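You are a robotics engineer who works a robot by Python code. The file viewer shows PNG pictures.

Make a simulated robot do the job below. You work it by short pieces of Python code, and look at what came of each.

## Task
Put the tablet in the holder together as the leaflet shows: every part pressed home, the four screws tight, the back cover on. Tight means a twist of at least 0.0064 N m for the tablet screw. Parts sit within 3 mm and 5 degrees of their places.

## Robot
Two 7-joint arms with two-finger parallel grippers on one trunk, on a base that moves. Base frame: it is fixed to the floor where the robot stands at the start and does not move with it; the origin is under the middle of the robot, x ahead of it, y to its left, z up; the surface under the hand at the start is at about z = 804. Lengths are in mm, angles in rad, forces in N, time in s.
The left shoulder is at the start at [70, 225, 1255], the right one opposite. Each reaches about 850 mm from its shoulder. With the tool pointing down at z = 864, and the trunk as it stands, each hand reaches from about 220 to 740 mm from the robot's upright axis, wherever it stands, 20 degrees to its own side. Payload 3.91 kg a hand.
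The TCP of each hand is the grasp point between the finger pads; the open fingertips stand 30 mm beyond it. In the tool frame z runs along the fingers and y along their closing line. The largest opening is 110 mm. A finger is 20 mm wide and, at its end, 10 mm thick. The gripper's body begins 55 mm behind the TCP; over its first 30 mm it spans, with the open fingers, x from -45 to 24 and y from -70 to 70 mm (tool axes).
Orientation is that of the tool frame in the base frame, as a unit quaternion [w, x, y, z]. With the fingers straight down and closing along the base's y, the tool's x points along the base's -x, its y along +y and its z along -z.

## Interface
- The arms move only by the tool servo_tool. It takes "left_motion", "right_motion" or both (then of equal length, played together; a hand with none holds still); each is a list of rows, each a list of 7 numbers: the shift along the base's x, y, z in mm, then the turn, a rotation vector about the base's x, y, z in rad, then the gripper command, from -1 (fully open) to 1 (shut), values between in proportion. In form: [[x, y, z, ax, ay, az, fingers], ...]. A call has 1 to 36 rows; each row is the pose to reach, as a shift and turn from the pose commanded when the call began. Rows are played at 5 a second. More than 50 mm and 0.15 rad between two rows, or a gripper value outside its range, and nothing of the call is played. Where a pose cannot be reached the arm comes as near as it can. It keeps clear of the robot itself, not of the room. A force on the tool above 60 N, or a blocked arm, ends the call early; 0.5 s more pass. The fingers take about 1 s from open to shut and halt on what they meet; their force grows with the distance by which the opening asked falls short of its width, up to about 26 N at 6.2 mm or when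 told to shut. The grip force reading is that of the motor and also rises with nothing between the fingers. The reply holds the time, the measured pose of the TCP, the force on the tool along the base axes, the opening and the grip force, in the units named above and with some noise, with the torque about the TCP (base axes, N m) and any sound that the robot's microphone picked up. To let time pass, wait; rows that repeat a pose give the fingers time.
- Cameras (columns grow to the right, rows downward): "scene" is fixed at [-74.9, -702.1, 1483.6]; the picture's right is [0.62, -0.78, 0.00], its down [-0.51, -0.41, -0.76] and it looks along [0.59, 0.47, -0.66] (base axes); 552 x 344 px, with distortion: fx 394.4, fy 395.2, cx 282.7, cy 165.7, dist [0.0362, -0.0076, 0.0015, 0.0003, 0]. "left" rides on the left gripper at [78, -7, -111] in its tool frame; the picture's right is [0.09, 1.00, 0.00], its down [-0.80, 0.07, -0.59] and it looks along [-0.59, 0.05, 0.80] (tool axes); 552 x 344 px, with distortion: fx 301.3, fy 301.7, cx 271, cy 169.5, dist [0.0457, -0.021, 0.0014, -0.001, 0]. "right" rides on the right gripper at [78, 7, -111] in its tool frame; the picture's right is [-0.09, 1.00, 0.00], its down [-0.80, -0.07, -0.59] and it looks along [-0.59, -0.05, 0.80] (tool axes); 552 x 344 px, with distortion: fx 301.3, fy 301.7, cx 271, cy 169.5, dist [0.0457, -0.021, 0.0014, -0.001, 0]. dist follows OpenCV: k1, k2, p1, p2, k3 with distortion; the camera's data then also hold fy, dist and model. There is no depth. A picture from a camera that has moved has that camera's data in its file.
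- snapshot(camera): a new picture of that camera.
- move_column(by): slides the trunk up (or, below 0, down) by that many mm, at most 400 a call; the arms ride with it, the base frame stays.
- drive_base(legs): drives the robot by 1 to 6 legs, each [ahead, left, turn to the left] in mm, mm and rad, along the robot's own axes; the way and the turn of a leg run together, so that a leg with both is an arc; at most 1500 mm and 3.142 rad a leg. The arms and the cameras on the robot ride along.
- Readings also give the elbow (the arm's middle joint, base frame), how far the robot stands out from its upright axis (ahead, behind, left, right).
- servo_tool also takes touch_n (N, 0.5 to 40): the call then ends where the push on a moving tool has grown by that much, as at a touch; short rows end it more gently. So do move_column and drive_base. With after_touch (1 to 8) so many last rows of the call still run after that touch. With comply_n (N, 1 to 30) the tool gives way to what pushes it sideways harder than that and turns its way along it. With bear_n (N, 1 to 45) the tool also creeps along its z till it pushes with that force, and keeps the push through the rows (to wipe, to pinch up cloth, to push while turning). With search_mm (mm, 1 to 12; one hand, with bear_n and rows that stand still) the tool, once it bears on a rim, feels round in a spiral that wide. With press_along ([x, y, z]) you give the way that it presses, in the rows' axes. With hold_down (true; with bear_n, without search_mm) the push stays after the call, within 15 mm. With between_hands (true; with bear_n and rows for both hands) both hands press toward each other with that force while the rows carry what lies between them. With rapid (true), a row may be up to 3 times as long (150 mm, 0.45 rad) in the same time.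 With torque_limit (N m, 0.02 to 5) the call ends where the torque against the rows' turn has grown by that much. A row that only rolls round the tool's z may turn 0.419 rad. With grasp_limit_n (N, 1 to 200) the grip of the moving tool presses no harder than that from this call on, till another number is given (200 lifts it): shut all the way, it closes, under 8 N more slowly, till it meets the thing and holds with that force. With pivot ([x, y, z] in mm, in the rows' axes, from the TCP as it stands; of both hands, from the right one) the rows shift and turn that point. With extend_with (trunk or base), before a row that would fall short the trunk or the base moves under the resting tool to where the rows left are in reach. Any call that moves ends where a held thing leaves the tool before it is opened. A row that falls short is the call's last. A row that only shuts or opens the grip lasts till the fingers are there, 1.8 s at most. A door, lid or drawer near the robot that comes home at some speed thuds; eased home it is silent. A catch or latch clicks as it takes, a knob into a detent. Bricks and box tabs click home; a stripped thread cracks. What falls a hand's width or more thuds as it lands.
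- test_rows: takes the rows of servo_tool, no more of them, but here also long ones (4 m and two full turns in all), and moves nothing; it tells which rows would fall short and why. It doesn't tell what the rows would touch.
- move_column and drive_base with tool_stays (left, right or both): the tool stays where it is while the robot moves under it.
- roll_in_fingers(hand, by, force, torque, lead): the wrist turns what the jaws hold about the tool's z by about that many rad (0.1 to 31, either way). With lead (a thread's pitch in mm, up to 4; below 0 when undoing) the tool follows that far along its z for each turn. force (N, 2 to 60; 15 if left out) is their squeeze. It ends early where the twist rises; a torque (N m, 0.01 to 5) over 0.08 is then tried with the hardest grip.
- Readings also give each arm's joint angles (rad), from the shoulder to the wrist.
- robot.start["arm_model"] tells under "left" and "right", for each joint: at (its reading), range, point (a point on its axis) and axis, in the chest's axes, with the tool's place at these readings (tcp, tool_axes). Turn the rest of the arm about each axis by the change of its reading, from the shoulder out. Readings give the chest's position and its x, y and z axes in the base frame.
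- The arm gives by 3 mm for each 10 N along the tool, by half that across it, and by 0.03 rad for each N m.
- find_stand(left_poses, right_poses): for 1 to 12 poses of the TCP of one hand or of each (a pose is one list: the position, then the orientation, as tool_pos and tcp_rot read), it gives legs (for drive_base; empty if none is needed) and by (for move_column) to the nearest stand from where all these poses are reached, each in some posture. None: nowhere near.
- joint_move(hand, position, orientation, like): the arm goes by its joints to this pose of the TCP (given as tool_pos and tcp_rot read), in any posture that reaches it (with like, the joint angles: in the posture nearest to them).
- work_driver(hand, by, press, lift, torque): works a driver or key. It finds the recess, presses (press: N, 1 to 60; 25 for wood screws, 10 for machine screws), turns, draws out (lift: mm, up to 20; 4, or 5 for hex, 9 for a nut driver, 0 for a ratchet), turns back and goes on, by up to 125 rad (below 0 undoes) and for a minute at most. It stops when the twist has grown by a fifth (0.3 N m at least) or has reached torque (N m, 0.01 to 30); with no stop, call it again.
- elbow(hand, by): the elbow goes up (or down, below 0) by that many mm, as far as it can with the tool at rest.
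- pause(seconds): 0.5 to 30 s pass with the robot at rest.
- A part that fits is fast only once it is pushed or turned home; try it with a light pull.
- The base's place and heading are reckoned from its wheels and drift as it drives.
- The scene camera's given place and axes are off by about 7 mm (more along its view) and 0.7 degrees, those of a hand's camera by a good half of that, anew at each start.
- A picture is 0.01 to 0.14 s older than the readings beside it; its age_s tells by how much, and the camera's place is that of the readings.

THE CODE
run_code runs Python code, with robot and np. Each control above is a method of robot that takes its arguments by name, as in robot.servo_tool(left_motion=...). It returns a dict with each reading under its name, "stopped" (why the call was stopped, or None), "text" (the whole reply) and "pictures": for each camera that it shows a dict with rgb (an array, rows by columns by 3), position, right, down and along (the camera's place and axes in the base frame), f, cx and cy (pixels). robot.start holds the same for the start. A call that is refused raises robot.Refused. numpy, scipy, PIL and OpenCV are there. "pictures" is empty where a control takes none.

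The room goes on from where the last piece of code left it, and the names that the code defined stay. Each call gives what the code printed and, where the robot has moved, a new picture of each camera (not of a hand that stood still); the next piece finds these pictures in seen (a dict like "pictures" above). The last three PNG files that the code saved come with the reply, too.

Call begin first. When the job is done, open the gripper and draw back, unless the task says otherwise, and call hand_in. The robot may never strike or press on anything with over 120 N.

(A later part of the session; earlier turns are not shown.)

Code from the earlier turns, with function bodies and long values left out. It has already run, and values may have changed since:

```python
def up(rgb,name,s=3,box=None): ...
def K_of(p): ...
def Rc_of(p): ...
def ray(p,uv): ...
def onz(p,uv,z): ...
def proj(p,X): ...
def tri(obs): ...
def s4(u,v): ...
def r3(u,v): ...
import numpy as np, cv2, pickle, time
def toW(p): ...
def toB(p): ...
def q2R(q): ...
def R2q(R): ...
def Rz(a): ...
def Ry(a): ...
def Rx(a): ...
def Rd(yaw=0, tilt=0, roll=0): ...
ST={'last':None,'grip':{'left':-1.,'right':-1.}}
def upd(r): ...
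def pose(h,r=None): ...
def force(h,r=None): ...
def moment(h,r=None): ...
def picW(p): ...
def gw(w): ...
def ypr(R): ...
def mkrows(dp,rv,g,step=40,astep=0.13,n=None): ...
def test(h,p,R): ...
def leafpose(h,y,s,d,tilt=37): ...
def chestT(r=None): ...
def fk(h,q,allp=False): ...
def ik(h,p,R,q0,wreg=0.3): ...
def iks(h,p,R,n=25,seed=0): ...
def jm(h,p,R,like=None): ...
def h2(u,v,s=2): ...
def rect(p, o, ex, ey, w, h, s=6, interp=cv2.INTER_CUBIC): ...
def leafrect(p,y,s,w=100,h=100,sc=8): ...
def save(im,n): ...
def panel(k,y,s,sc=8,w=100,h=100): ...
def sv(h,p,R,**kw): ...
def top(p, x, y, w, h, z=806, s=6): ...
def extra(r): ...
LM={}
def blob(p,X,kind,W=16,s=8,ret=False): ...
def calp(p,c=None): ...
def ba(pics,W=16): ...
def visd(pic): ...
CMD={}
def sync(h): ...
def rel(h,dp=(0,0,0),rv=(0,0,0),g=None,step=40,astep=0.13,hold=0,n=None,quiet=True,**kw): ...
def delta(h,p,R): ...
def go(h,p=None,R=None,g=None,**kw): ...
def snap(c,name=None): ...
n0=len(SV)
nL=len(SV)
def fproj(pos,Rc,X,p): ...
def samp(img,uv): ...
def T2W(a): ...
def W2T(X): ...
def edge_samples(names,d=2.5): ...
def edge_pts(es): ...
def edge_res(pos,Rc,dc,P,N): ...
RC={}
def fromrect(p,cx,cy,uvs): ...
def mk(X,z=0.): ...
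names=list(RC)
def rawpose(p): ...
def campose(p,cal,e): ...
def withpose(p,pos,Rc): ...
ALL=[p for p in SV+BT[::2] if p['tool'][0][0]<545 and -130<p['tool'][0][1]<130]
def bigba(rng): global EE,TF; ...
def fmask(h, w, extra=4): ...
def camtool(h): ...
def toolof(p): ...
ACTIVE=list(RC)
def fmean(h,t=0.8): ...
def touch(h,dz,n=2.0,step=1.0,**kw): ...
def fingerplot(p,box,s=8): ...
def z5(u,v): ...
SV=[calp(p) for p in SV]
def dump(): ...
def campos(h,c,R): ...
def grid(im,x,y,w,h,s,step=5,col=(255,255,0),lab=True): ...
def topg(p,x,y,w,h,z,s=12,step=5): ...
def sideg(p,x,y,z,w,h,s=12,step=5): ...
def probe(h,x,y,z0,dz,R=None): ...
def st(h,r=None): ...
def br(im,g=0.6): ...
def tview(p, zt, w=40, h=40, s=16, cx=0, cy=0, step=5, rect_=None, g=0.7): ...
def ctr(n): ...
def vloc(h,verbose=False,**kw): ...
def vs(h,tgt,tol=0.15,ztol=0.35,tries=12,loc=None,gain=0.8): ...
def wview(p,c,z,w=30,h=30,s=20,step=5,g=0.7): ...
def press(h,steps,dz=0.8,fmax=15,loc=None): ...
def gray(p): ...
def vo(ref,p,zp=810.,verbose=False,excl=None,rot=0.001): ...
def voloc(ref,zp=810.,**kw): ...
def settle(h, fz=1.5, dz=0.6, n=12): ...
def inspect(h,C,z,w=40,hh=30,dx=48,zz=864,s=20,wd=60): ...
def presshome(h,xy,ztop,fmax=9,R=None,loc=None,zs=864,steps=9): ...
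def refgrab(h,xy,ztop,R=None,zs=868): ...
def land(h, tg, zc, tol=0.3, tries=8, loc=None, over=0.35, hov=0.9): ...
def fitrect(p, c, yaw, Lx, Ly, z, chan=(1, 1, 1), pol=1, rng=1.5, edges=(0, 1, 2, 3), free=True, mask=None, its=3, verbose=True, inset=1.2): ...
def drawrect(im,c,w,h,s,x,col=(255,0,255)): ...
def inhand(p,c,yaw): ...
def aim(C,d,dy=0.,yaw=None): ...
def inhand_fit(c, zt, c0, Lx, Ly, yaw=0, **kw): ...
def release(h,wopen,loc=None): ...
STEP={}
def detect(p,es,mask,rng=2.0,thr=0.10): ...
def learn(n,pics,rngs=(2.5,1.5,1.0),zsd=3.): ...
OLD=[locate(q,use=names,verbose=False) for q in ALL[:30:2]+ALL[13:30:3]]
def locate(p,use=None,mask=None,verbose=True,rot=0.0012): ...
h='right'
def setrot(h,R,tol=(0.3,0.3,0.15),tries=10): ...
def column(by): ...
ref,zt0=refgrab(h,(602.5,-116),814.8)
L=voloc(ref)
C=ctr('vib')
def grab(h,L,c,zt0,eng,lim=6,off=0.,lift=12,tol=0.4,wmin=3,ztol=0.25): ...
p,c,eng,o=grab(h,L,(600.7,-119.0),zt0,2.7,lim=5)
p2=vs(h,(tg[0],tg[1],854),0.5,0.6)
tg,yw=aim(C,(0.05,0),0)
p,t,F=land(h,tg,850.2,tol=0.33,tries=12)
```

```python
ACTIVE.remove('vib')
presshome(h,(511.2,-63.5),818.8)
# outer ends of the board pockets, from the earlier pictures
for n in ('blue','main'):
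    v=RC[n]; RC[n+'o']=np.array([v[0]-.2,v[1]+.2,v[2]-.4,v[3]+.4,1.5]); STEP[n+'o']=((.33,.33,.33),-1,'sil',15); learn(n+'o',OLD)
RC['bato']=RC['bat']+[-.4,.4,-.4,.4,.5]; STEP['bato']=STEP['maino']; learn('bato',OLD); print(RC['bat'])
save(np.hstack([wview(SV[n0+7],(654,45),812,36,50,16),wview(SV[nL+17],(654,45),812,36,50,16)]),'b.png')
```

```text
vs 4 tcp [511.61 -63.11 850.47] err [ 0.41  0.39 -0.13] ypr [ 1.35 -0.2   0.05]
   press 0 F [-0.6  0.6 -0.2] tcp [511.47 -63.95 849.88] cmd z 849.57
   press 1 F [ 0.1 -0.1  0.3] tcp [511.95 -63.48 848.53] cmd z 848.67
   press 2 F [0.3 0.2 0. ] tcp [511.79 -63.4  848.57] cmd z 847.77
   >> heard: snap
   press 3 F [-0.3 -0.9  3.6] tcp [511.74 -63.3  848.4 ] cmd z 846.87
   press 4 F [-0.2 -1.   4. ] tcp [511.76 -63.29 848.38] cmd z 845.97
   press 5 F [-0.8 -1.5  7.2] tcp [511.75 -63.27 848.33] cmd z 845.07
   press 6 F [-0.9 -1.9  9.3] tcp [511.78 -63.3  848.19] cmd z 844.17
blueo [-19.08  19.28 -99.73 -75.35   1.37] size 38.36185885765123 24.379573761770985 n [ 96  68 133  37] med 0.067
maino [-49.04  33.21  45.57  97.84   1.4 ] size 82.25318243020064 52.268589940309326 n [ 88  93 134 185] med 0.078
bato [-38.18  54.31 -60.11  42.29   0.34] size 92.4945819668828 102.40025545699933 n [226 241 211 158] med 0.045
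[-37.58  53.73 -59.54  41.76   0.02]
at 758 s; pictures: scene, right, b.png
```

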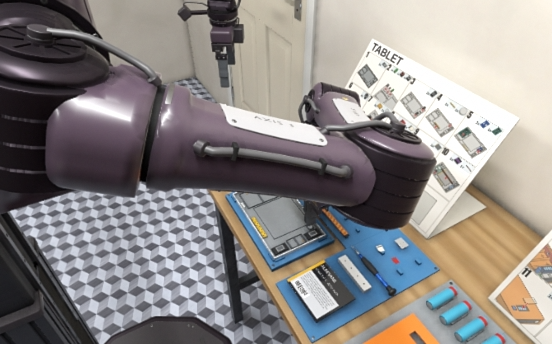

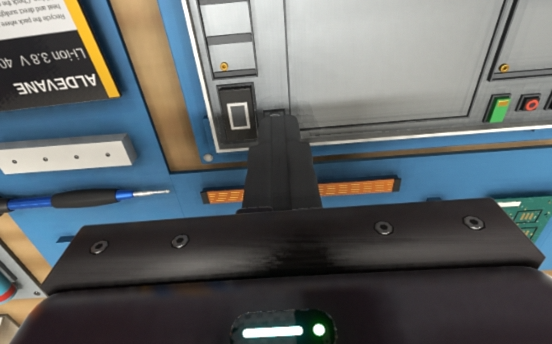

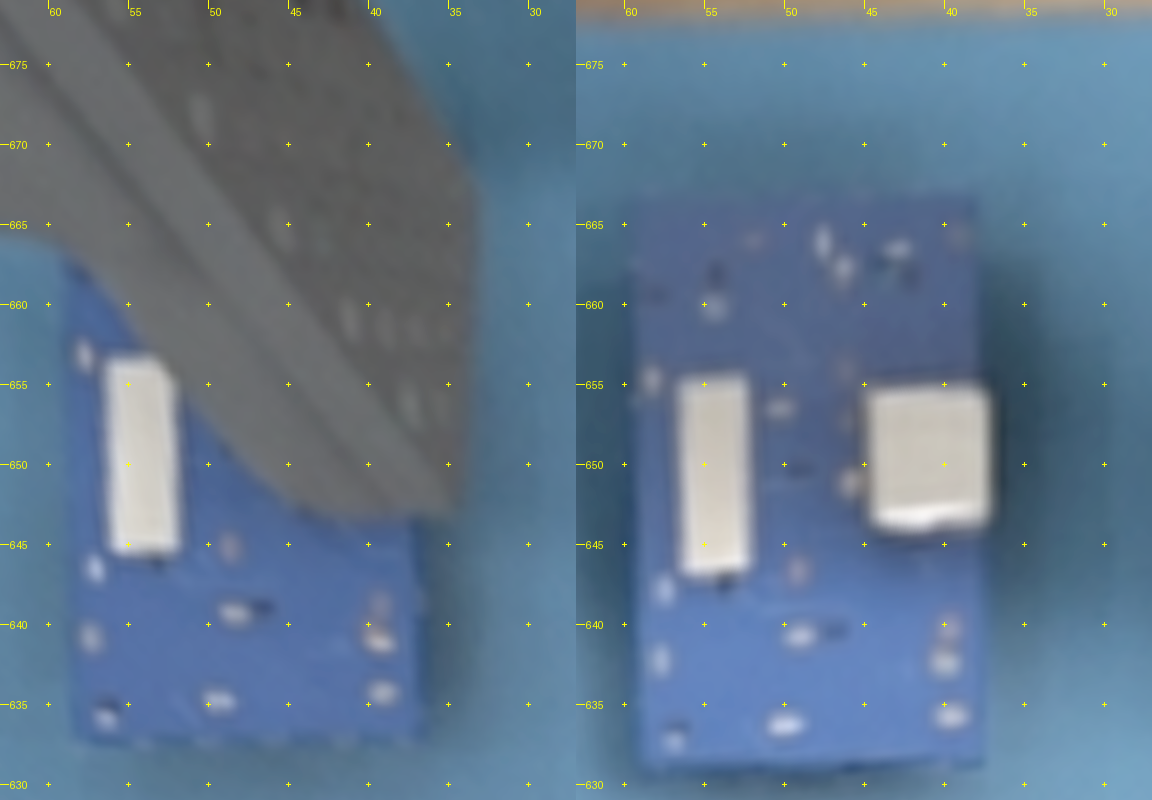

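```python
RC['blue'][:2]=[0.1-18.8,0.1+18.8]; RC['main'][:2]=[-7.92-40.75,-7.92+40.75]; dump()
go('right',(480,-150,930)); go('right',(480,-380,980),Rd(30),g=-1)
h='left'; go(h,(500,80,930),Rd(1.1)); go(h,(480,20,885),hold=2); setrot(h,Rd(1.1)); vs(h,(480,20,880),0.5,0.4)
ref,zt0=refgrab(h,(632,48),812.5)
rel(h,(0,0,6),step=2); go(h,(650,48,zt0+6),g=gw(32),hold=3)
L=voloc(ref); p,t=L(h,True); CMD[h][0]=t.copy()
x=fitrect(p,(650,48),1.1,36,22,zt0-30,chan=(0,-1,0.6),rng=2.5)
xw=fitrect(p,(650,54.3),1.1,12,4,zt0-30+.4,rng=2.5,inset=0.8)
save(drawrect(wview(p,x[:2],zt0-30,44,50,16),x[:2],44,50,16,x),'a.png')
```

```text
rot err [ 0.02 -0.21 -0.07] tries 0
  vs 5 tcp [479.62  20.43 880.02] err [-0.38  0.43  0.02] ypr [ 1.28 -0.29 -0.05]
  settle 5 F [0.1 0.4 2.1] read [631.17  47.65 841.9 ]
ref [631.37  46.31 841.8 ] cmd [632.   48.  841.4]
  vo n 85 med px 0.13 e [ 0.66 -1.05 -0.65] [ 0.01 -0.01  0.04] tcp [650.22  48.56 847.43]
  rect [649.05  47.44   1.55  35.89  23.14] n [17 17 21 25] med 0.184
  rect [649.6   53.34   0.77  12.12   4.15] n [3 3 8 8] med 0.044
at 779 s; pictures: scene, right, left, a.png
```

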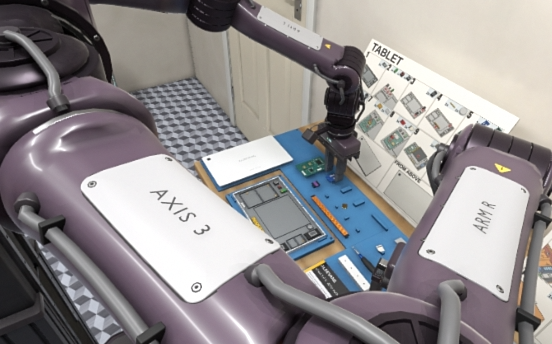

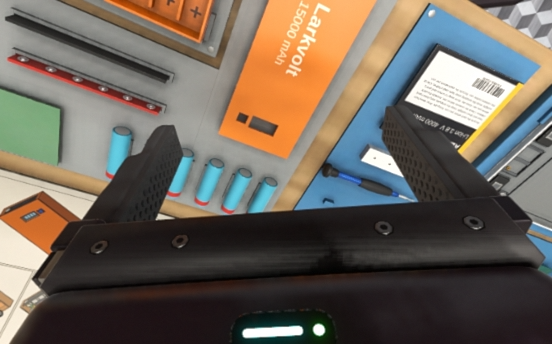

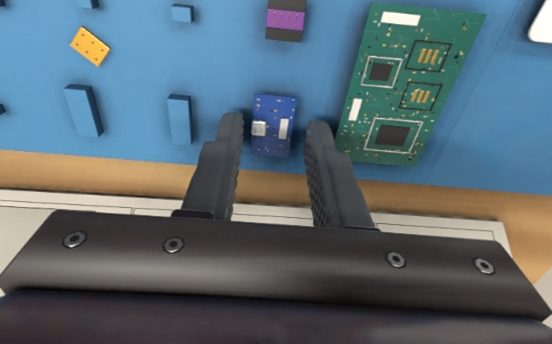

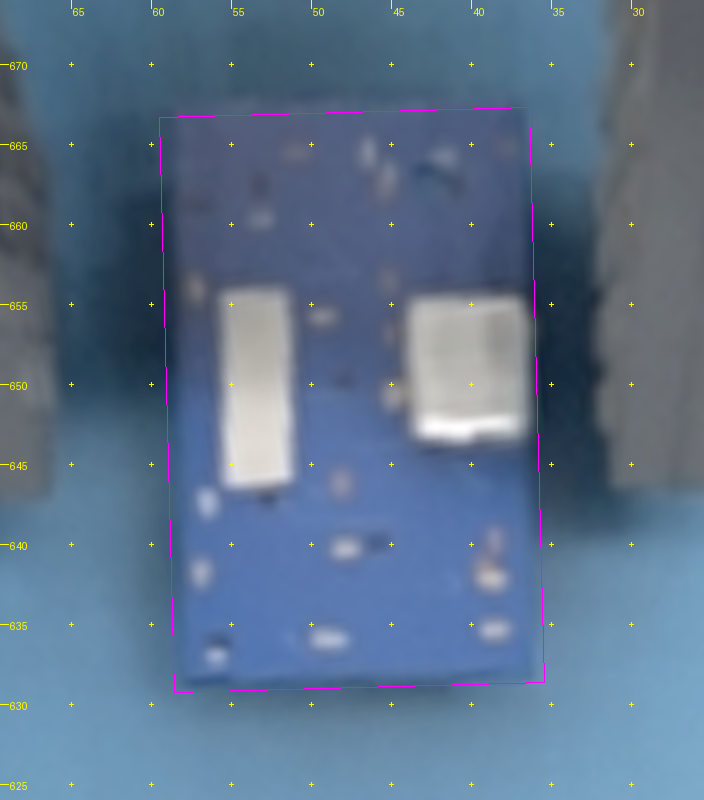

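```python
p,c,eng,o=grab(h,L,(649.6,47.2),zt0,2.0,lim=6,wmin=18)
xw1=inhand_fit(c,30-eng-.4,(o,6.1),12,4,inset=.8)
C=ctr('blue'); tg,yw=aim(C,(xw1[0],0),0)
go(h,(649,47,868)); go(h,(tg[0],tg[1],866),step=25); setrot(h,Rd(yw)); p2=vs(h,(tg[0],tg[1],854),0.5,0.6); st(h)
xw2=inhand_fit(p2,30-eng-.4,(o,6.1),12,4,inset=.8)
save(np.hstack([tview(q,30-eng,30,44,16) for q in (p,c,p2)]),'a.png')
```

```text
vs 2 tcp [649.9   46.81 839.91] err [ 0.3  -0.39  0.11] ypr [ 0.96 -0.25 -0.13]
left t 782.4 p [650.   47.9 840.2] ypr [ 1.1 -0.2 -0.2] F [0.4 0.7 0.3] M [-0.01 -0.    0.03] w 21.7 gf 4.3 q5,7 -1.093 2.365
  vo n 94 med px 0.13 e [ 1.15 -0.23 -0.09] [ 0.03  0.01 -0.08] tcp [649.87  46.93 840.01]
engagement 1.7889563325683184 offset ahead -0.2679361682339999
  rect [ 0.27  5.93  0.59 12.17  4.  ] n [3 3 8 0] med 0.025
  rot err [ 0.08 -0.16  0.1 ] tries 0
  vs 3 tcp [465.52 -85.79 854.42] err [ 0.   -0.24  0.42] ypr [ 1.04 -0.29 -0.08]
left t 788.4 p [463.5 -86.2 855.8] ypr [ 1.1 -0.2 -0.2] F [-0.5  0.3 -0.5] M [-0.04 -0.04  0.  ] w 21.7 gf 4.5 q5,7 -1.196 2.96
  rect [ 0.25  5.93  0.82 12.09  4.  ] n [3 3 8 0] med 0.025
at 788 s; pictures: scene, left, a.png
```

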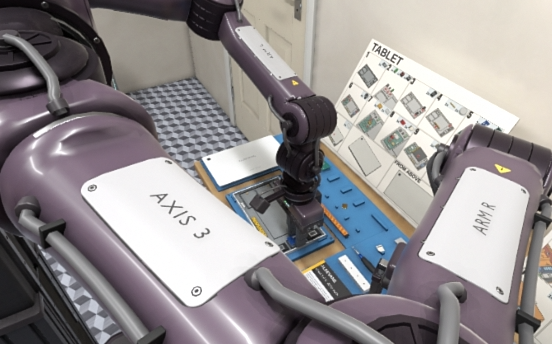

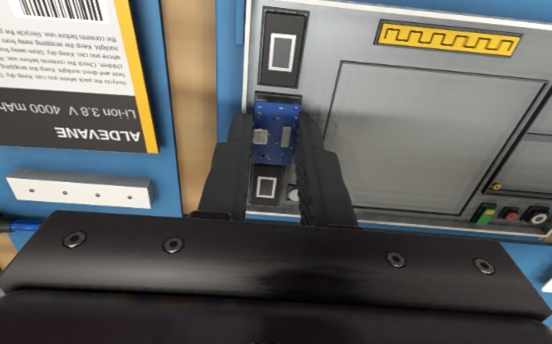

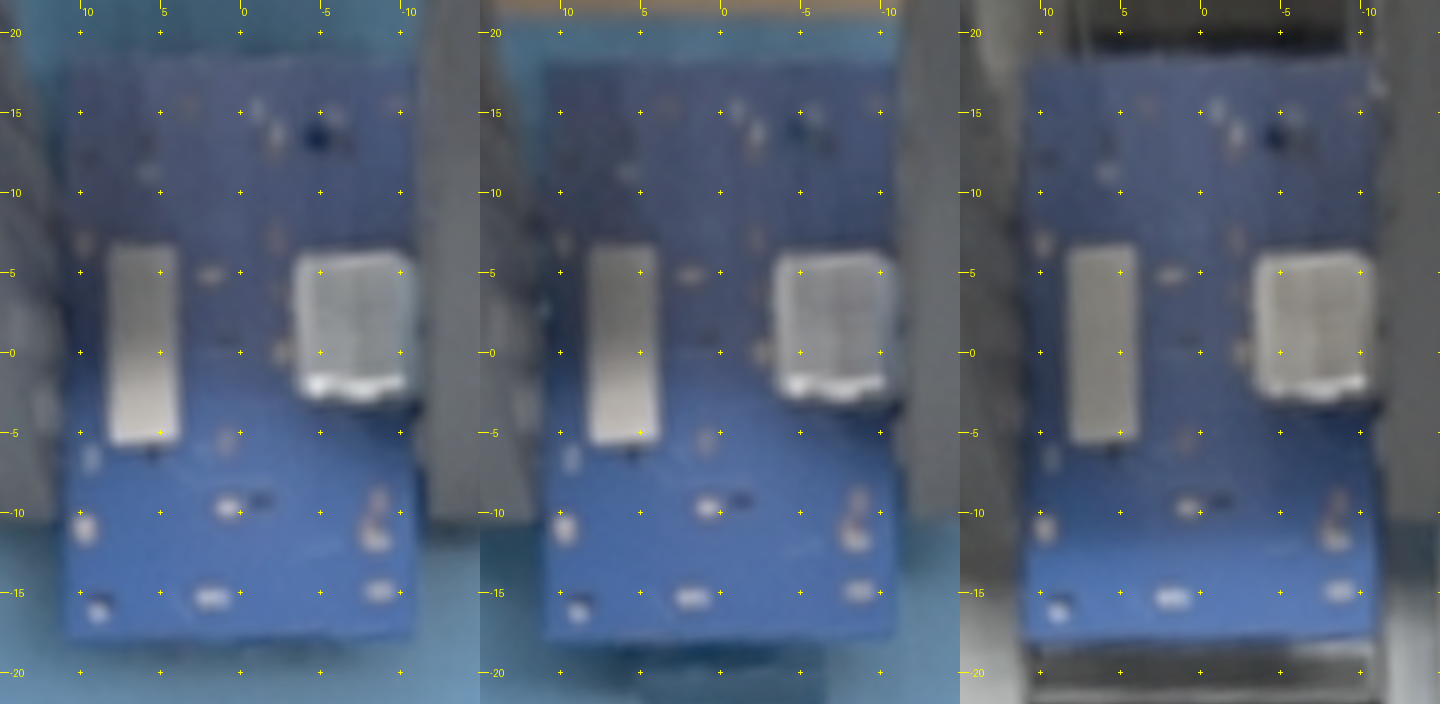

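```python
def land(h,tg,zc,tol=0.3,tries=25,loc=None,over=0.45,hov=0.7):
    loc=loc or vloc; tg=np.array(tg[:2])
    for i in range(tries):
        p,t=loc(h); e=tg-t[:2]; down=t[2]<zc+0.2
        if down and np.abs(e).max()<tol: break
        if down: rel(h,(e[0]*.5,e[1]*.5,hov+over),hold=1)
        elif np.abs(e).max()<0.6 and t[2]<zc+2: rel(h,(e[0]*.6,e[1]*.6,zc-over-t[2]),hold=1)
        else: rel(h,(e[0]*.8,e[1]*.8,zc+hov-t[2]),hold=1)
    p,t=loc(h); F=fmean(h,0.6); print('  land',i,'tcp',t,'err',t[:2]-tg[:2],'F',F,'ypr',ypr(toolof(p)[1])); CMD[h][0]=t-[0,0,over]; return p,t,F
tg,yw=aim(C,(0.2,0),0)
p,t,F=land(h,tg,851.2,tol=0.28)
if np.abs(t[:2]-tg).max()<0.33:
    release(h,26)
    save(inspect(h,C,817.6,44,50,dx=40,s=16),'a.png')
```

```text
land 8 tcp [465.75 -85.3  851.38] err [0.16 0.25] F [-0.39 -0.05 -0.41] ypr [ 1.03 -0.25 -0.12]
  locate nx,ny 41 49 med 0.053 e [0.18 1.3  0.06] [-0.01  0.    0.  ] tcp [504.56 -85.13 864.82] vs cmd [-1.22 -0.35  0.82]
at 796 s; pictures: scene, left, a.png
```

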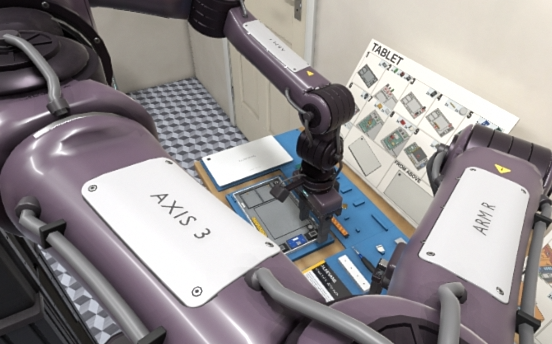

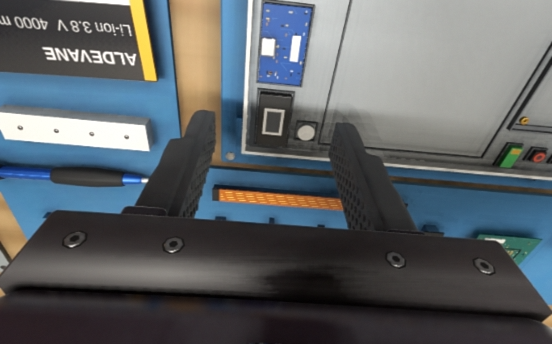

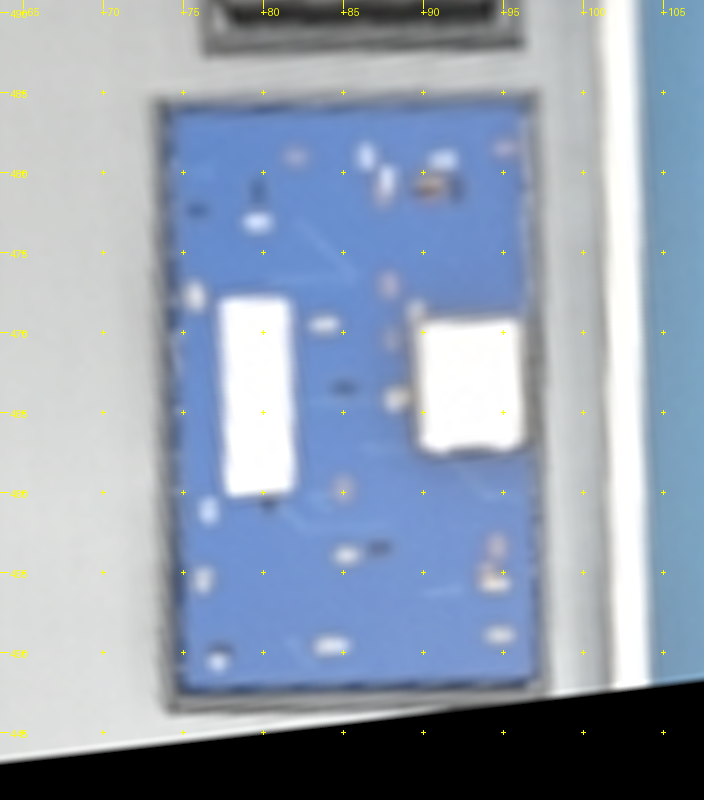

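```python
ACTIVE.remove('blue')
presshome(h,C[:2],820.0,steps=10)
save(wview(SV[nL+17],(630,103),812,66,96,11),'b.png')
```

```text
vs 1 tcp [465.59 -85.73 851.83] err [-0.19 -0.18  0.03] ypr [ 1.06 -0.26 -0.33]
   press 0 F [ 0.2 -0.2 -0.1] tcp [466.2  -85.14 851.04] cmd z 850.93
   >> heard: snap
   press 1 F [-0.1 -0.6  1. ] tcp [465.62 -84.65 850.89] cmd z 850.03
   press 2 F [-0.8  1.3  4.7] tcp [465.64 -84.7  850.67] cmd z 849.13
   press 3 F [-1.2  1.2  4.8] tcp [465.65 -84.7  850.7 ] cmd z 848.23
   press 4 F [-0.9  1.9  7.1] tcp [465.65 -84.7  850.52] cmd z 847.33
   press 5 F [-1.3  2.5 10. ] tcp [465.65 -84.71 850.34] cmd z 846.43
at 805 s; pictures: scene, left, b.png
```

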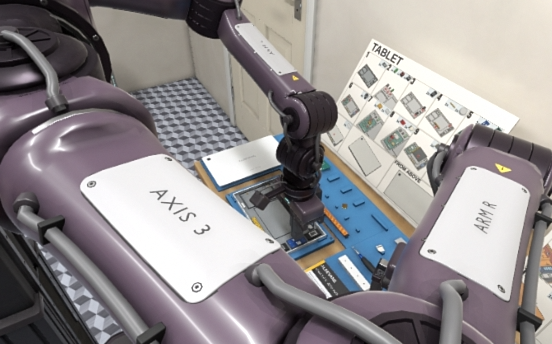

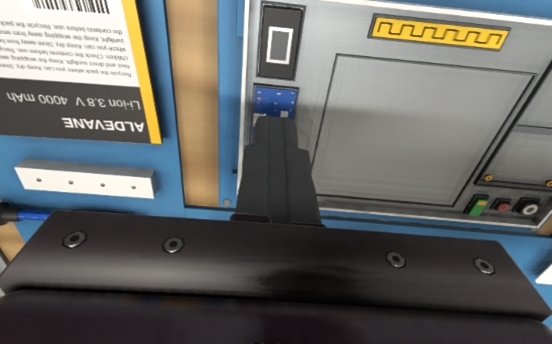

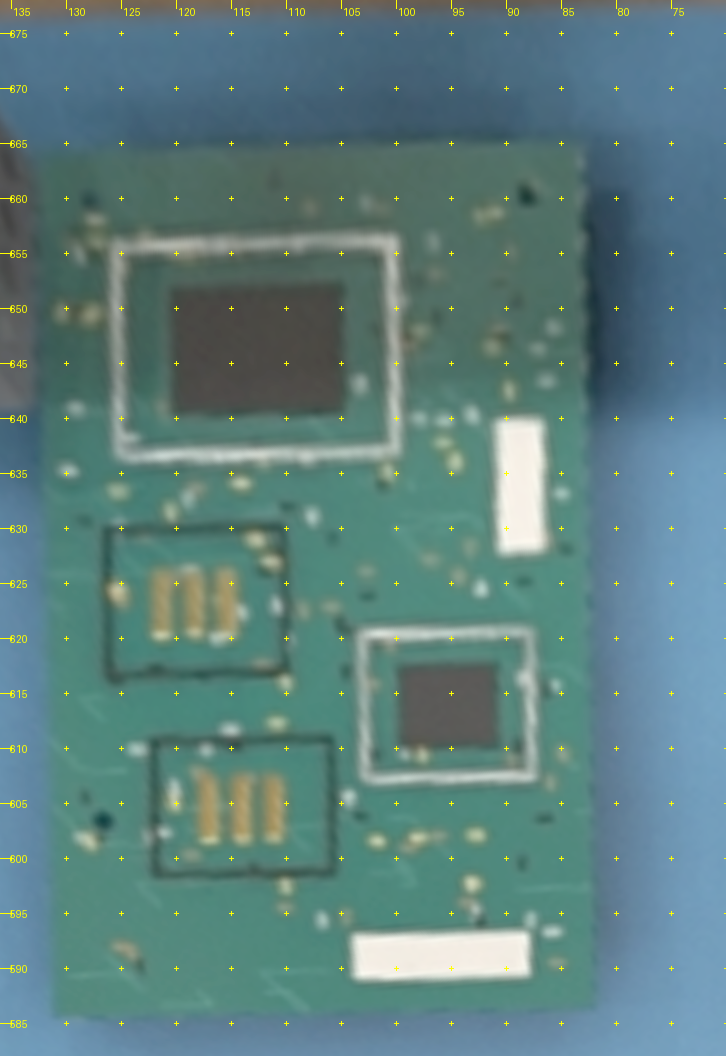

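```python
ref,zt0=refgrab(h,(586.5,117),812.3)
rel(h,(0,0,7),step=2); go(h,(625.5,107,zt0+7),g=gw(60),hold=3)
L=voloc(ref,811); p,t=L(h,True); CMD[h][0]=t.copy()
kwm=dict(chan=(-.3,1,-1),)
x=fitrect(p,(625.5,107),1.1,80,50,[zt0-30.8,zt0-30,zt0-30,zt0-30],rng=2.5,**kwm)
save(drawrect(wview(p,x[:2],zt0-30,70,96,10),x[:2],70,96,10,x),'a.png')
```

```text
settle 6 F [-0.3  0.3  4.6] read [586.08 118.2  841.1 ]
ref [585.63 117.15 841.75] cmd [586.5 117.  840.6]
  vo n 13 med px 0.25 e [ 0.16 -0.89 -0.66] [ 0.01  0.01 -0.02] tcp [626.33 107.36 847.47]
  rect [625.27 107.43   0.96  79.55  49.72] n [25 25 25 25] med 0.11
at 817 s; pictures: scene, left, a.png
```

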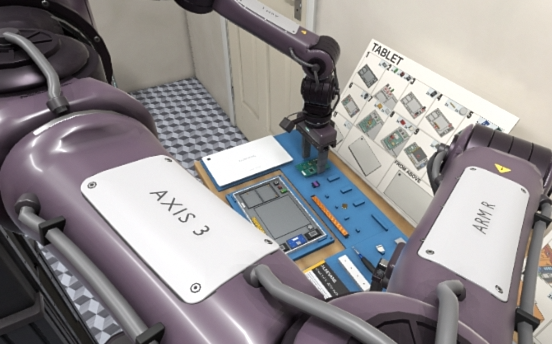

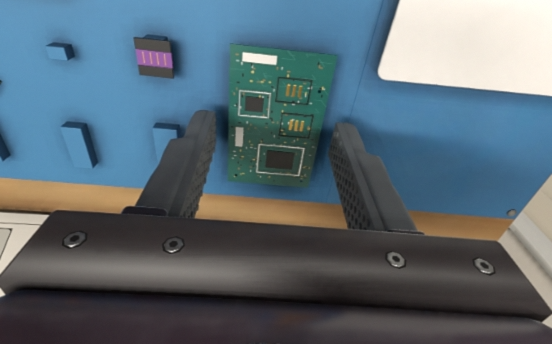

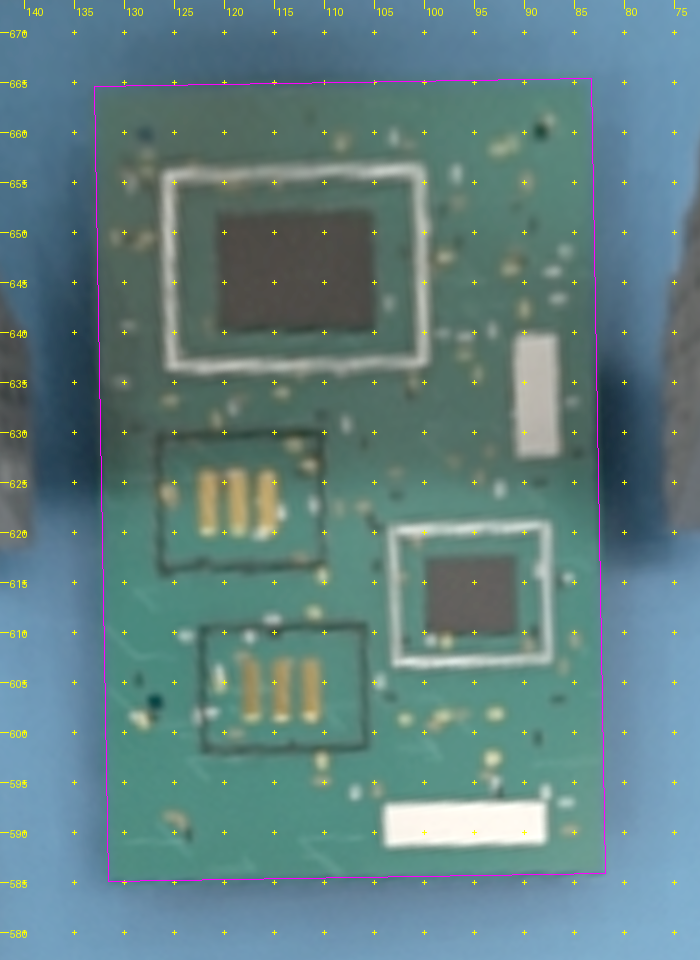

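```python
zt0-=0.2; L=voloc(p,811.5); setrot(h,Rd(1.0)); x=fitrect(p,(625.5,107),1.1,80,50,[zt0-30.8,zt0-30,zt0-30,zt0-30],rng=2.5,**kwm)
p,c,eng,o=grab(h,L,x[:2],zt0,2.1,lim=7,wmin=45)
zz=[30.8-eng,30-eng,30-eng,30-eng]
x1=inhand_fit(c,zz,(o,0),80,50,**kwm)
C=ctr('main'); tg,yw=aim(C,(x1[0],0),0)
go(h,(625,107,868)); go(h,(tg[0],tg[1],866),step=25); setrot(h,Rd(yw)); p2=vs(h,(tg[0],tg[1],855),0.5,0.6); st(h)
x2=inhand_fit(p2,zz,(o,0),80,50,chan=(-1,1,0))
save(np.hstack([tview(q,30-eng,60,92,10) for q in (c,p2)]),'a.png')
```

```text
rot err [ 0.08  0.19 -0.06] tries 1
  rect [625.38 107.45   0.95  79.66  49.79] n [25 25 25 25] med 0.111
  vs 7 tcp [625.13 107.6  839.6 ] err [-0.24  0.16  0.14] ypr [ 1.07  0.15 -0.06]
left t 822.7 p [626.4 109.3 839.1] ypr [ 1.1 -0.   0.1] F [0.6 0.5 0.4] M [-0.01 -0.   -0.03] w 49.7 gf 5.2 q5,7 -1.072 2.403
  vo n 80 med px 0.11 e [-0.98 -0.24 -1.73] [-0.03  0.02 -0.03] tcp [624.96 107.48 838.82]
engagement 2.7374280756273492 offset ahead 0.4164412896752987
  rect [ 0.18 -0.06  0.13 79.61 49.7 ] n [25 25 14 15] med 0.061
  rot err [ 0.18 -0.12 -0.11] tries 0
  vs 4 tcp [454.41  73.97 854.6 ] err [-0.11  0.34 -0.4 ] ypr [ 1.07 -0.17 -0.23]
left t 828.6 p [454.1  74.1 854.1] ypr [ 1.2 -0.2 -0.3] F [-0.5 -0.2 -0.3] M [0.   0.02 0.  ] w 49.7 gf 5.4 q5,7 -1.121 2.845
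  rect [ 0.42 -0.03  0.17 79.27 49.52] n [25 25 14 15] med 0.054
at 829 s; pictures: scene, left, a.png
```

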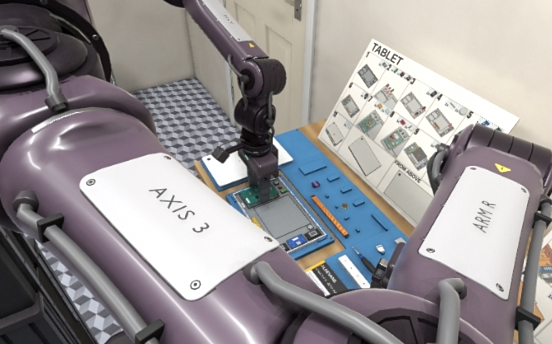

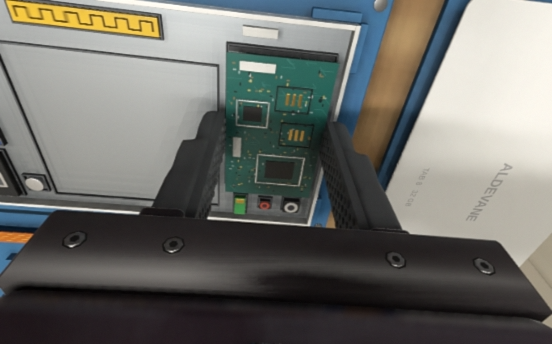

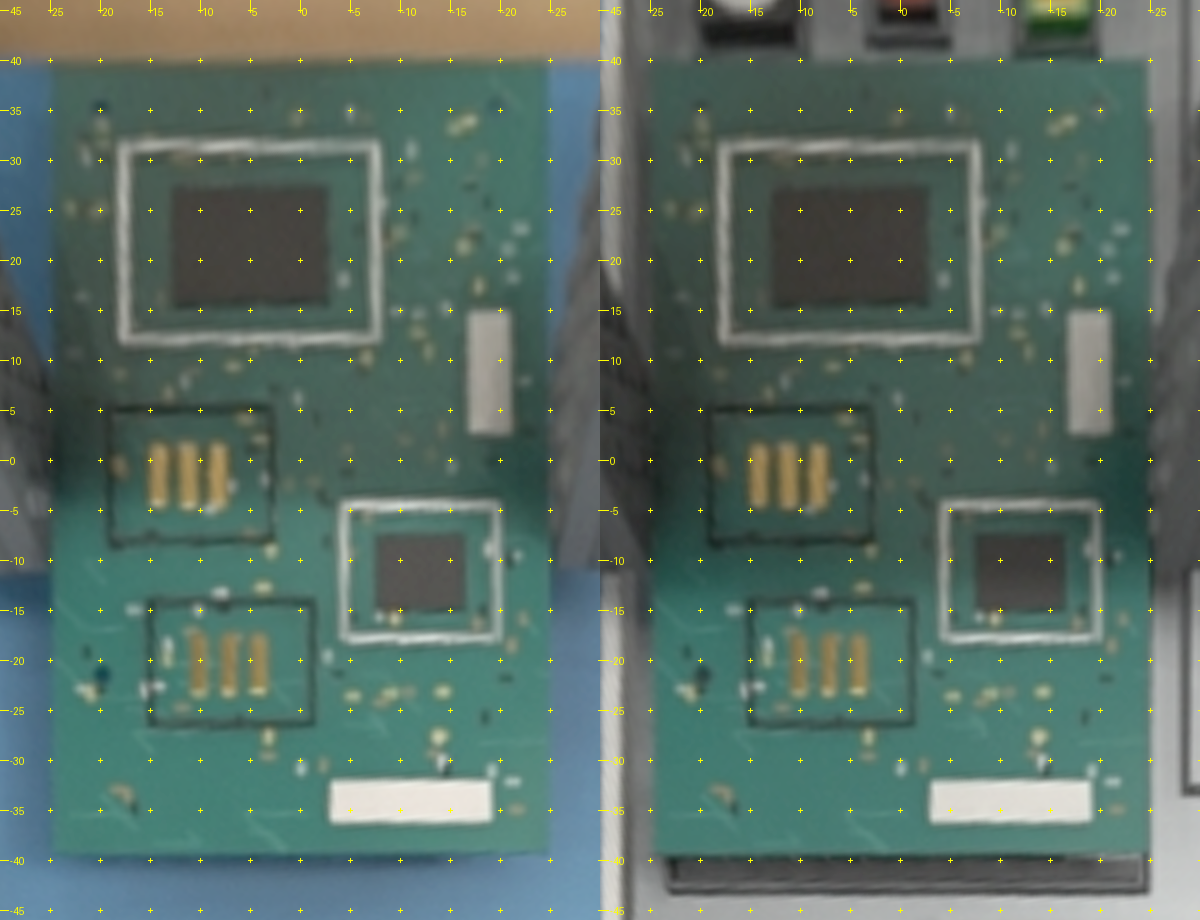

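```python
tg,yw=aim(C,(0.3,-0.04),0.1); setrot(h,Rd(yw),tol=(0.35,0.3,0.13))
p,t,F=land(h,tg,851.2,tol=0.28)
if np.abs(t[:2]-tg).max()<0.33:
    release(h,54)
    save(inspect(h,C,817.6,70,100,dx=12,zz=872,s=11,wd=100),'a.png')
```

```text
rot err [ 0.21 -0.17 -0.06] tries 0
  land 10 tcp [454.58  73.51 851.34] err [ 0.18 -0.16] F [ 0.34 -1.92  1.97] ypr [ 1.17 -0.17 -0.26]
  locate nx,ny 52 64 med 0.035 e [ 0.43 -1.39 -0.35] [ 0.    0.01 -0.06] tcp [466.98  74.08 870.98] vs cmd [ 0.28  0.24 -1.02]
at 839 s; pictures: scene, left, a.png
```

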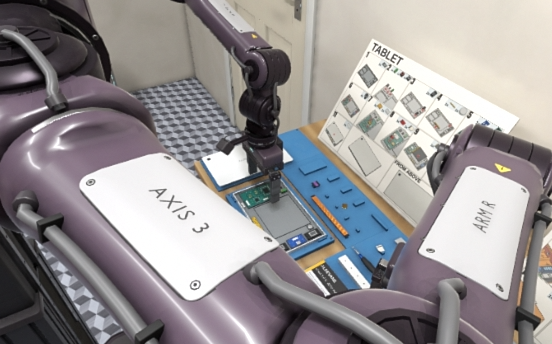

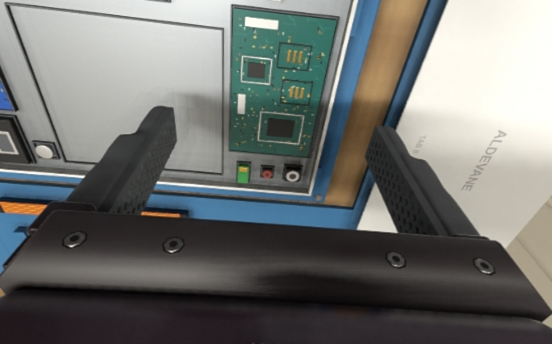

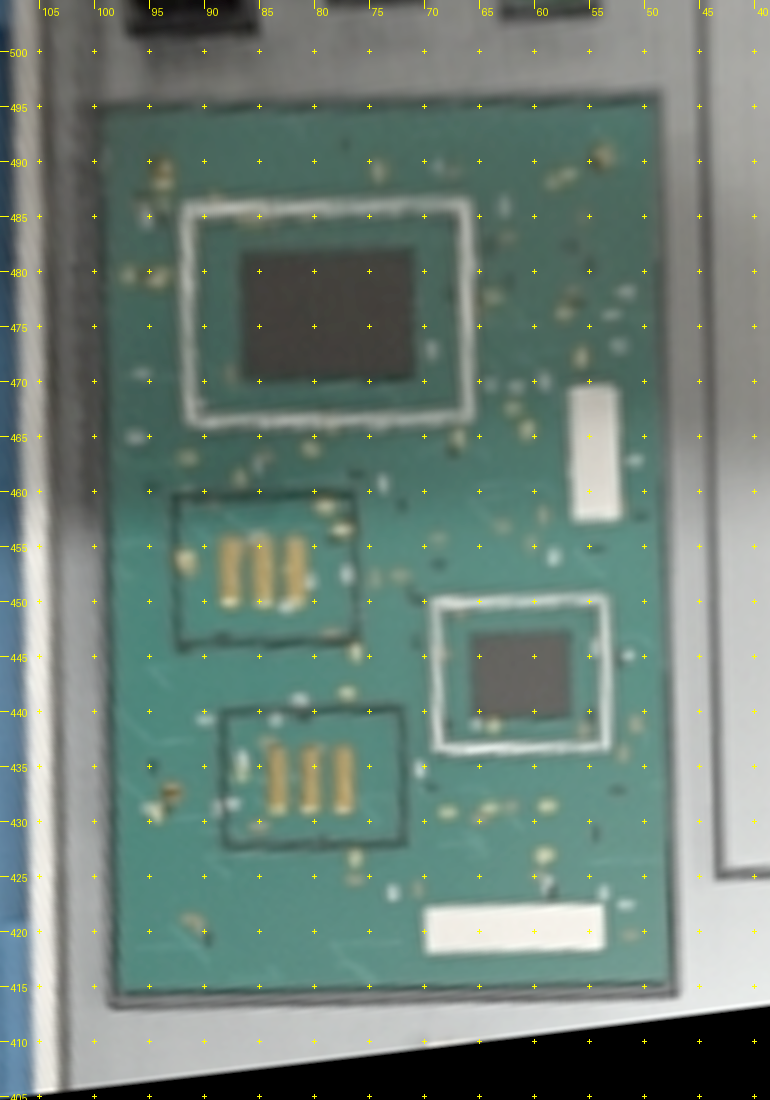

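```python
ACTIVE.remove('main')
presshome(h,C[:2],819.5,steps=11)
for n,c in (('spk1w','spk1'),('spk2w','spk2')):
    v=RC[c]; cx,cy=(v[0]+v[1])/2,(v[2]+v[3])/2; RC[n]=np.array([cx-8.07,cx+8.07,cy-5.57,cy+5.57,4.3]); STEP[n]=((.33,.33,.33),1,'all',25)
v=RC['ant']; cx,cy=(v[0]+v[1])/2,(v[2]+v[3])/2; RC['anty']=np.array([cx-4.03,cx+4.03,cy-30.95,cy+30.95,1.6]); STEP['anty']=((.5,.25,-.75),1,'sil',25)
NEW=[]
for pp,yaw in [((470,70,870),0),((500,60,872),0),((470,-40,872),0),((470,60,872),-90),((470,-50,872),-90),((470,60,872),-180),((440,60,872),-180),((470,-40,872),-180),((470,60,872),-270),((470,0,880),-180),((470,0,880),-90),((470,20,880),0)]:
    go(h,pp,Rd(yaw+1.1),g=-1,hold=2); NEW.append(vloc(h)[0])
for n in ('spk1w','spk2w','anty'): learn(n,NEW,(1.2,1.0))
```

```text
vs 1 tcp [454.45  74.03 851.6 ] err [-0.25  0.4   0.3 ] ypr [1.12 0.17 0.04]
   press 0 F [ 0.  -0.1 -0.5] tcp [455.2   73.53 850.59] cmd z 850.7
   press 1 F [-0.2  0.1 -0.1] tcp [455.16  73.46 850.62] cmd z 849.8
   press 2 F [ 0.1 -0.   0.1] tcp [455.78  73.96 849.17] cmd z 848.9
   press 3 F [0.1 0.7 0.7] tcp [455.82  73.76 849.16] cmd z 848.0
   >> heard: snap
   press 4 F [0.8 0.9 3.9] tcp [455.66  74.02 849.16] cmd z 847.1
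   press 5 F [1.2 1.4 6.2] tcp [455.66  74.07 849.03] cmd z 846.2
   press 6 F [0.3 1.2 9.5] tcp [455.66  74.08 849.01] cmd z 845.3
spk1w [ 31.85  48.03 -94.24 -83.01   4.38] size 16.187206755032918 11.233908986535383 n [18 19 22 38] med 0.034
spk2w [-47.83 -31.64 -94.19 -82.92   4.41] size 16.197066736937963 11.270871547989273 n [10 19 25 28] med 0.046
anty [-55.78 -47.62 -45.81  16.04   1.87] size 8.160300924074392 61.85521807222466 n [53 12  8  8] med 0.02
at 874 s; pictures: scene, left
```

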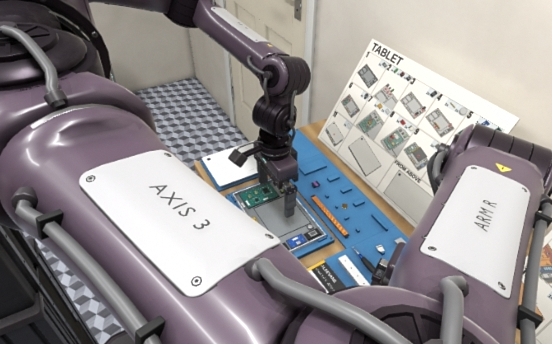

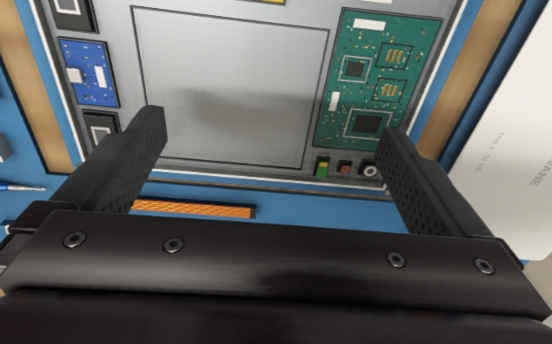

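```python
ACTIVE+=['spk1w','spk2w','anty']
bx,by=-7.92,71.75
def addr(n,cx,cy,lx,ly,z,step=None):
    RC[n]=np.array([cx-lx/2,cx+lx/2,cy-ly/2,cy+ly/2,z])
    if step: STEP[n]=step
wh=((.6,.2,.2),1,'all',25)
addr('cflex',bx+8.5,by-19,12.2,4.2,2.1,wh); addr('cdisp',bx-34.4,by-11,4.2,16.1,2.1,wh); addr('cblue',0.1,-87.55+6,12.2,4.2,2.1,wh)
addr('chip1',bx+21.4,by+4.95,12,15.6,2.2,((-.3,.65,.65),-1,'all',10)); addr('chip2',bx-11.4,by-12,7.8,9,2.2,((-.7,.85,.85),-1,'all',10))
addr('sim',bx-1.75,by+10.9,13.5,16.5,2.2); addr('sd',bx-20.5,by+7,12.5,16.5,2.2)
addr('sh1o',bx+21.45,by+4.95,20.2,26.3,2.4,((1,0,0),1,'sil',20)); addr('sh2o',bx-11.4,by-12,14.3,16.3,2.4,((1,0,0),1,'sil',20))
addr('cfr',-55,60.7,4.2,16.1,2.1,((1,0,-.8),1,'all',5))
for n in ('cflex','cdisp','cblue','chip1','chip2','sim','sd','sh1o','sh2o'): 
    learn(n,NEW,(1.2,1.0)); print('     W',ctr(n))
ACTIVE+=['cflex','cdisp','cblue']
OLD2=[locate(q,use=names+['wall'],verbose=False) for q in ALL[:30]]
HOLE={}
for k in ('B1','B2','B3','B4'):
    ob=[(q,blob(q,LM[k]-[0,0,2],'B',10)) for q in OLD2]; ob=[o_ for o_ in ob if o_[1] is not None]
    X,e=tri(ob); HOLE[k]=X; print(k,X,len(ob),np.abs(e).mean().round(2),W2T(X))
save(wview(NEW[0],(420,62),817.8,50,40,16),'a.png')
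dump()
```

```text
cflex [-6.03  6.06 50.76 54.91  2.8 ] size 12.097321773865747 4.145043944398431 n [20 20 44 40] med 0.039
     W [463.    54.83 818.57]
cdisp [-44.85 -40.72  52.87  68.98   2.82] size 4.1326837543357655 16.10664695626229 n [40 39 16 14] med 0.038
     W [420.05  62.09 818.59]
cblue [ -6.02   6.11 -83.71 -79.48   2.78] size 12.12896285910373 4.229352758905378 n [14 14 28 28] med 0.046
     W [465.61 -79.58 818.55]
chip1 [ 7.01 19.01 68.6  84.73  2.52] size 12.001879294733753 16.12593228356512 n [50 50 40 37] med 0.07
     W [475.54  78.9  818.29]
chip2 [-23.87 -15.84  55.17  64.54   2.51] size 8.03325881914239 9.370877529557234 n [22 24 17 15] med 0.051
     W [443.    61.46 818.28]
sim [-16.5   -3.2   74.56  90.88   2.59] size 13.299431205801682 16.319198369450547 n [45 45 36 37] med 0.058
     W [452.57  84.51 818.36]
sd [-34.82 -22.63  70.64  86.86   2.6 ] size 12.19176811198129 16.21133640642516 n [37 40 28 32] med 0.06
     W [433.76  80.18 818.37]
sh1o [ 2.8  23.18 63.54 89.85  3.07] size 20.38227434396787 26.313655133496276 n [47 51 19 57] med 0.052
     W [475.51  78.93 818.84]
sh2o [-27.08 -12.78  51.71  68.04   3.1 ] size 14.29325396297292 16.33284219778679 n [23 20 22 36] med 0.053
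     W [442.92  61.48 818.87]
B1 [489.19  94.16 816.85] 14 0.1 [26.96 91.66  1.08]
B2 [489.96  54.33 816.89] 22 0.09 [26.97 51.83  1.12]
B3 [432.39  93.09 816.76] 16 0.08 [-29.85  91.68   0.99]
B4 [478.86 -90.29 816.78] 22 0.09 [ 13.09 -92.55   1.01]
at 874 s; pictures: a.png
```

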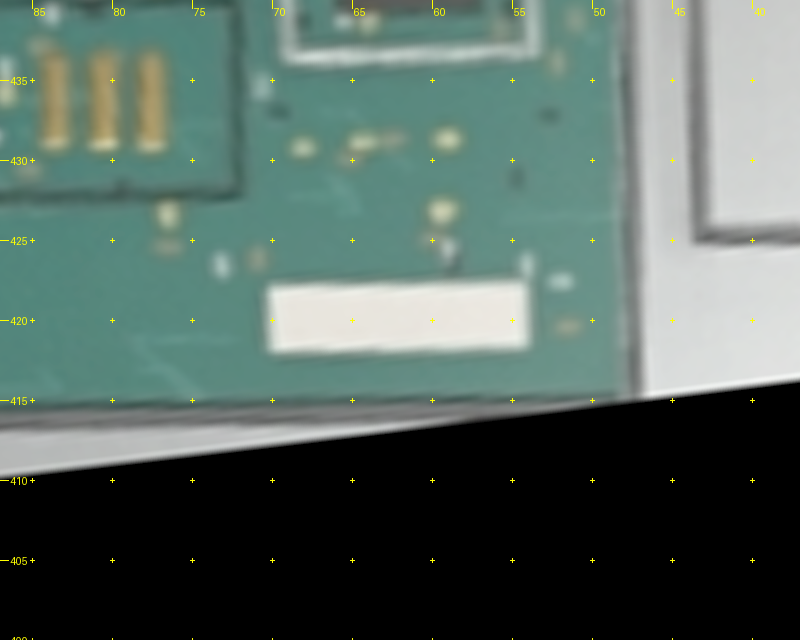

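```python
go('left',(480,50,930)); go('left',(500,330,980),Rd(-30),g=-1)
h='right'; go(h,(480,-200,930),Rd(1.1)); go(h,(480,-60,885),hold=2); vs(h,(480,-60,880),0.5,0.4)
go(h,(575,-205,880)); go(h,(575,-205,858),hold=2); D1=snap(h)
go(h,(600,-205,865),Rd(1.1,-10),hold=2); D2=snap(h)
go(h,(580,-205,900),Rd(1.1,25)); R=Rd(1.1,42); p=campos(h,(440,-205,884),R); print(p); go(h,p,R,hold=2,step=15); D3=snap(h)
save(wview(D2,(552,-205),810,150,70,10.5,10,g=.8),'a.png')
up(br(D3['rgb'][::-1,::-1].copy(),.8),'b.png',5,(130,220,430,344))
```

```text
vs 4 tcp [480.23 -60.36 879.82] err [ 0.23 -0.36 -0.18] ypr [ 1.31 -0.24  0.06]
[ 576.18 -204.99  851.51]
at 890 s; pictures: scene, right, left, a.png, b.png
```

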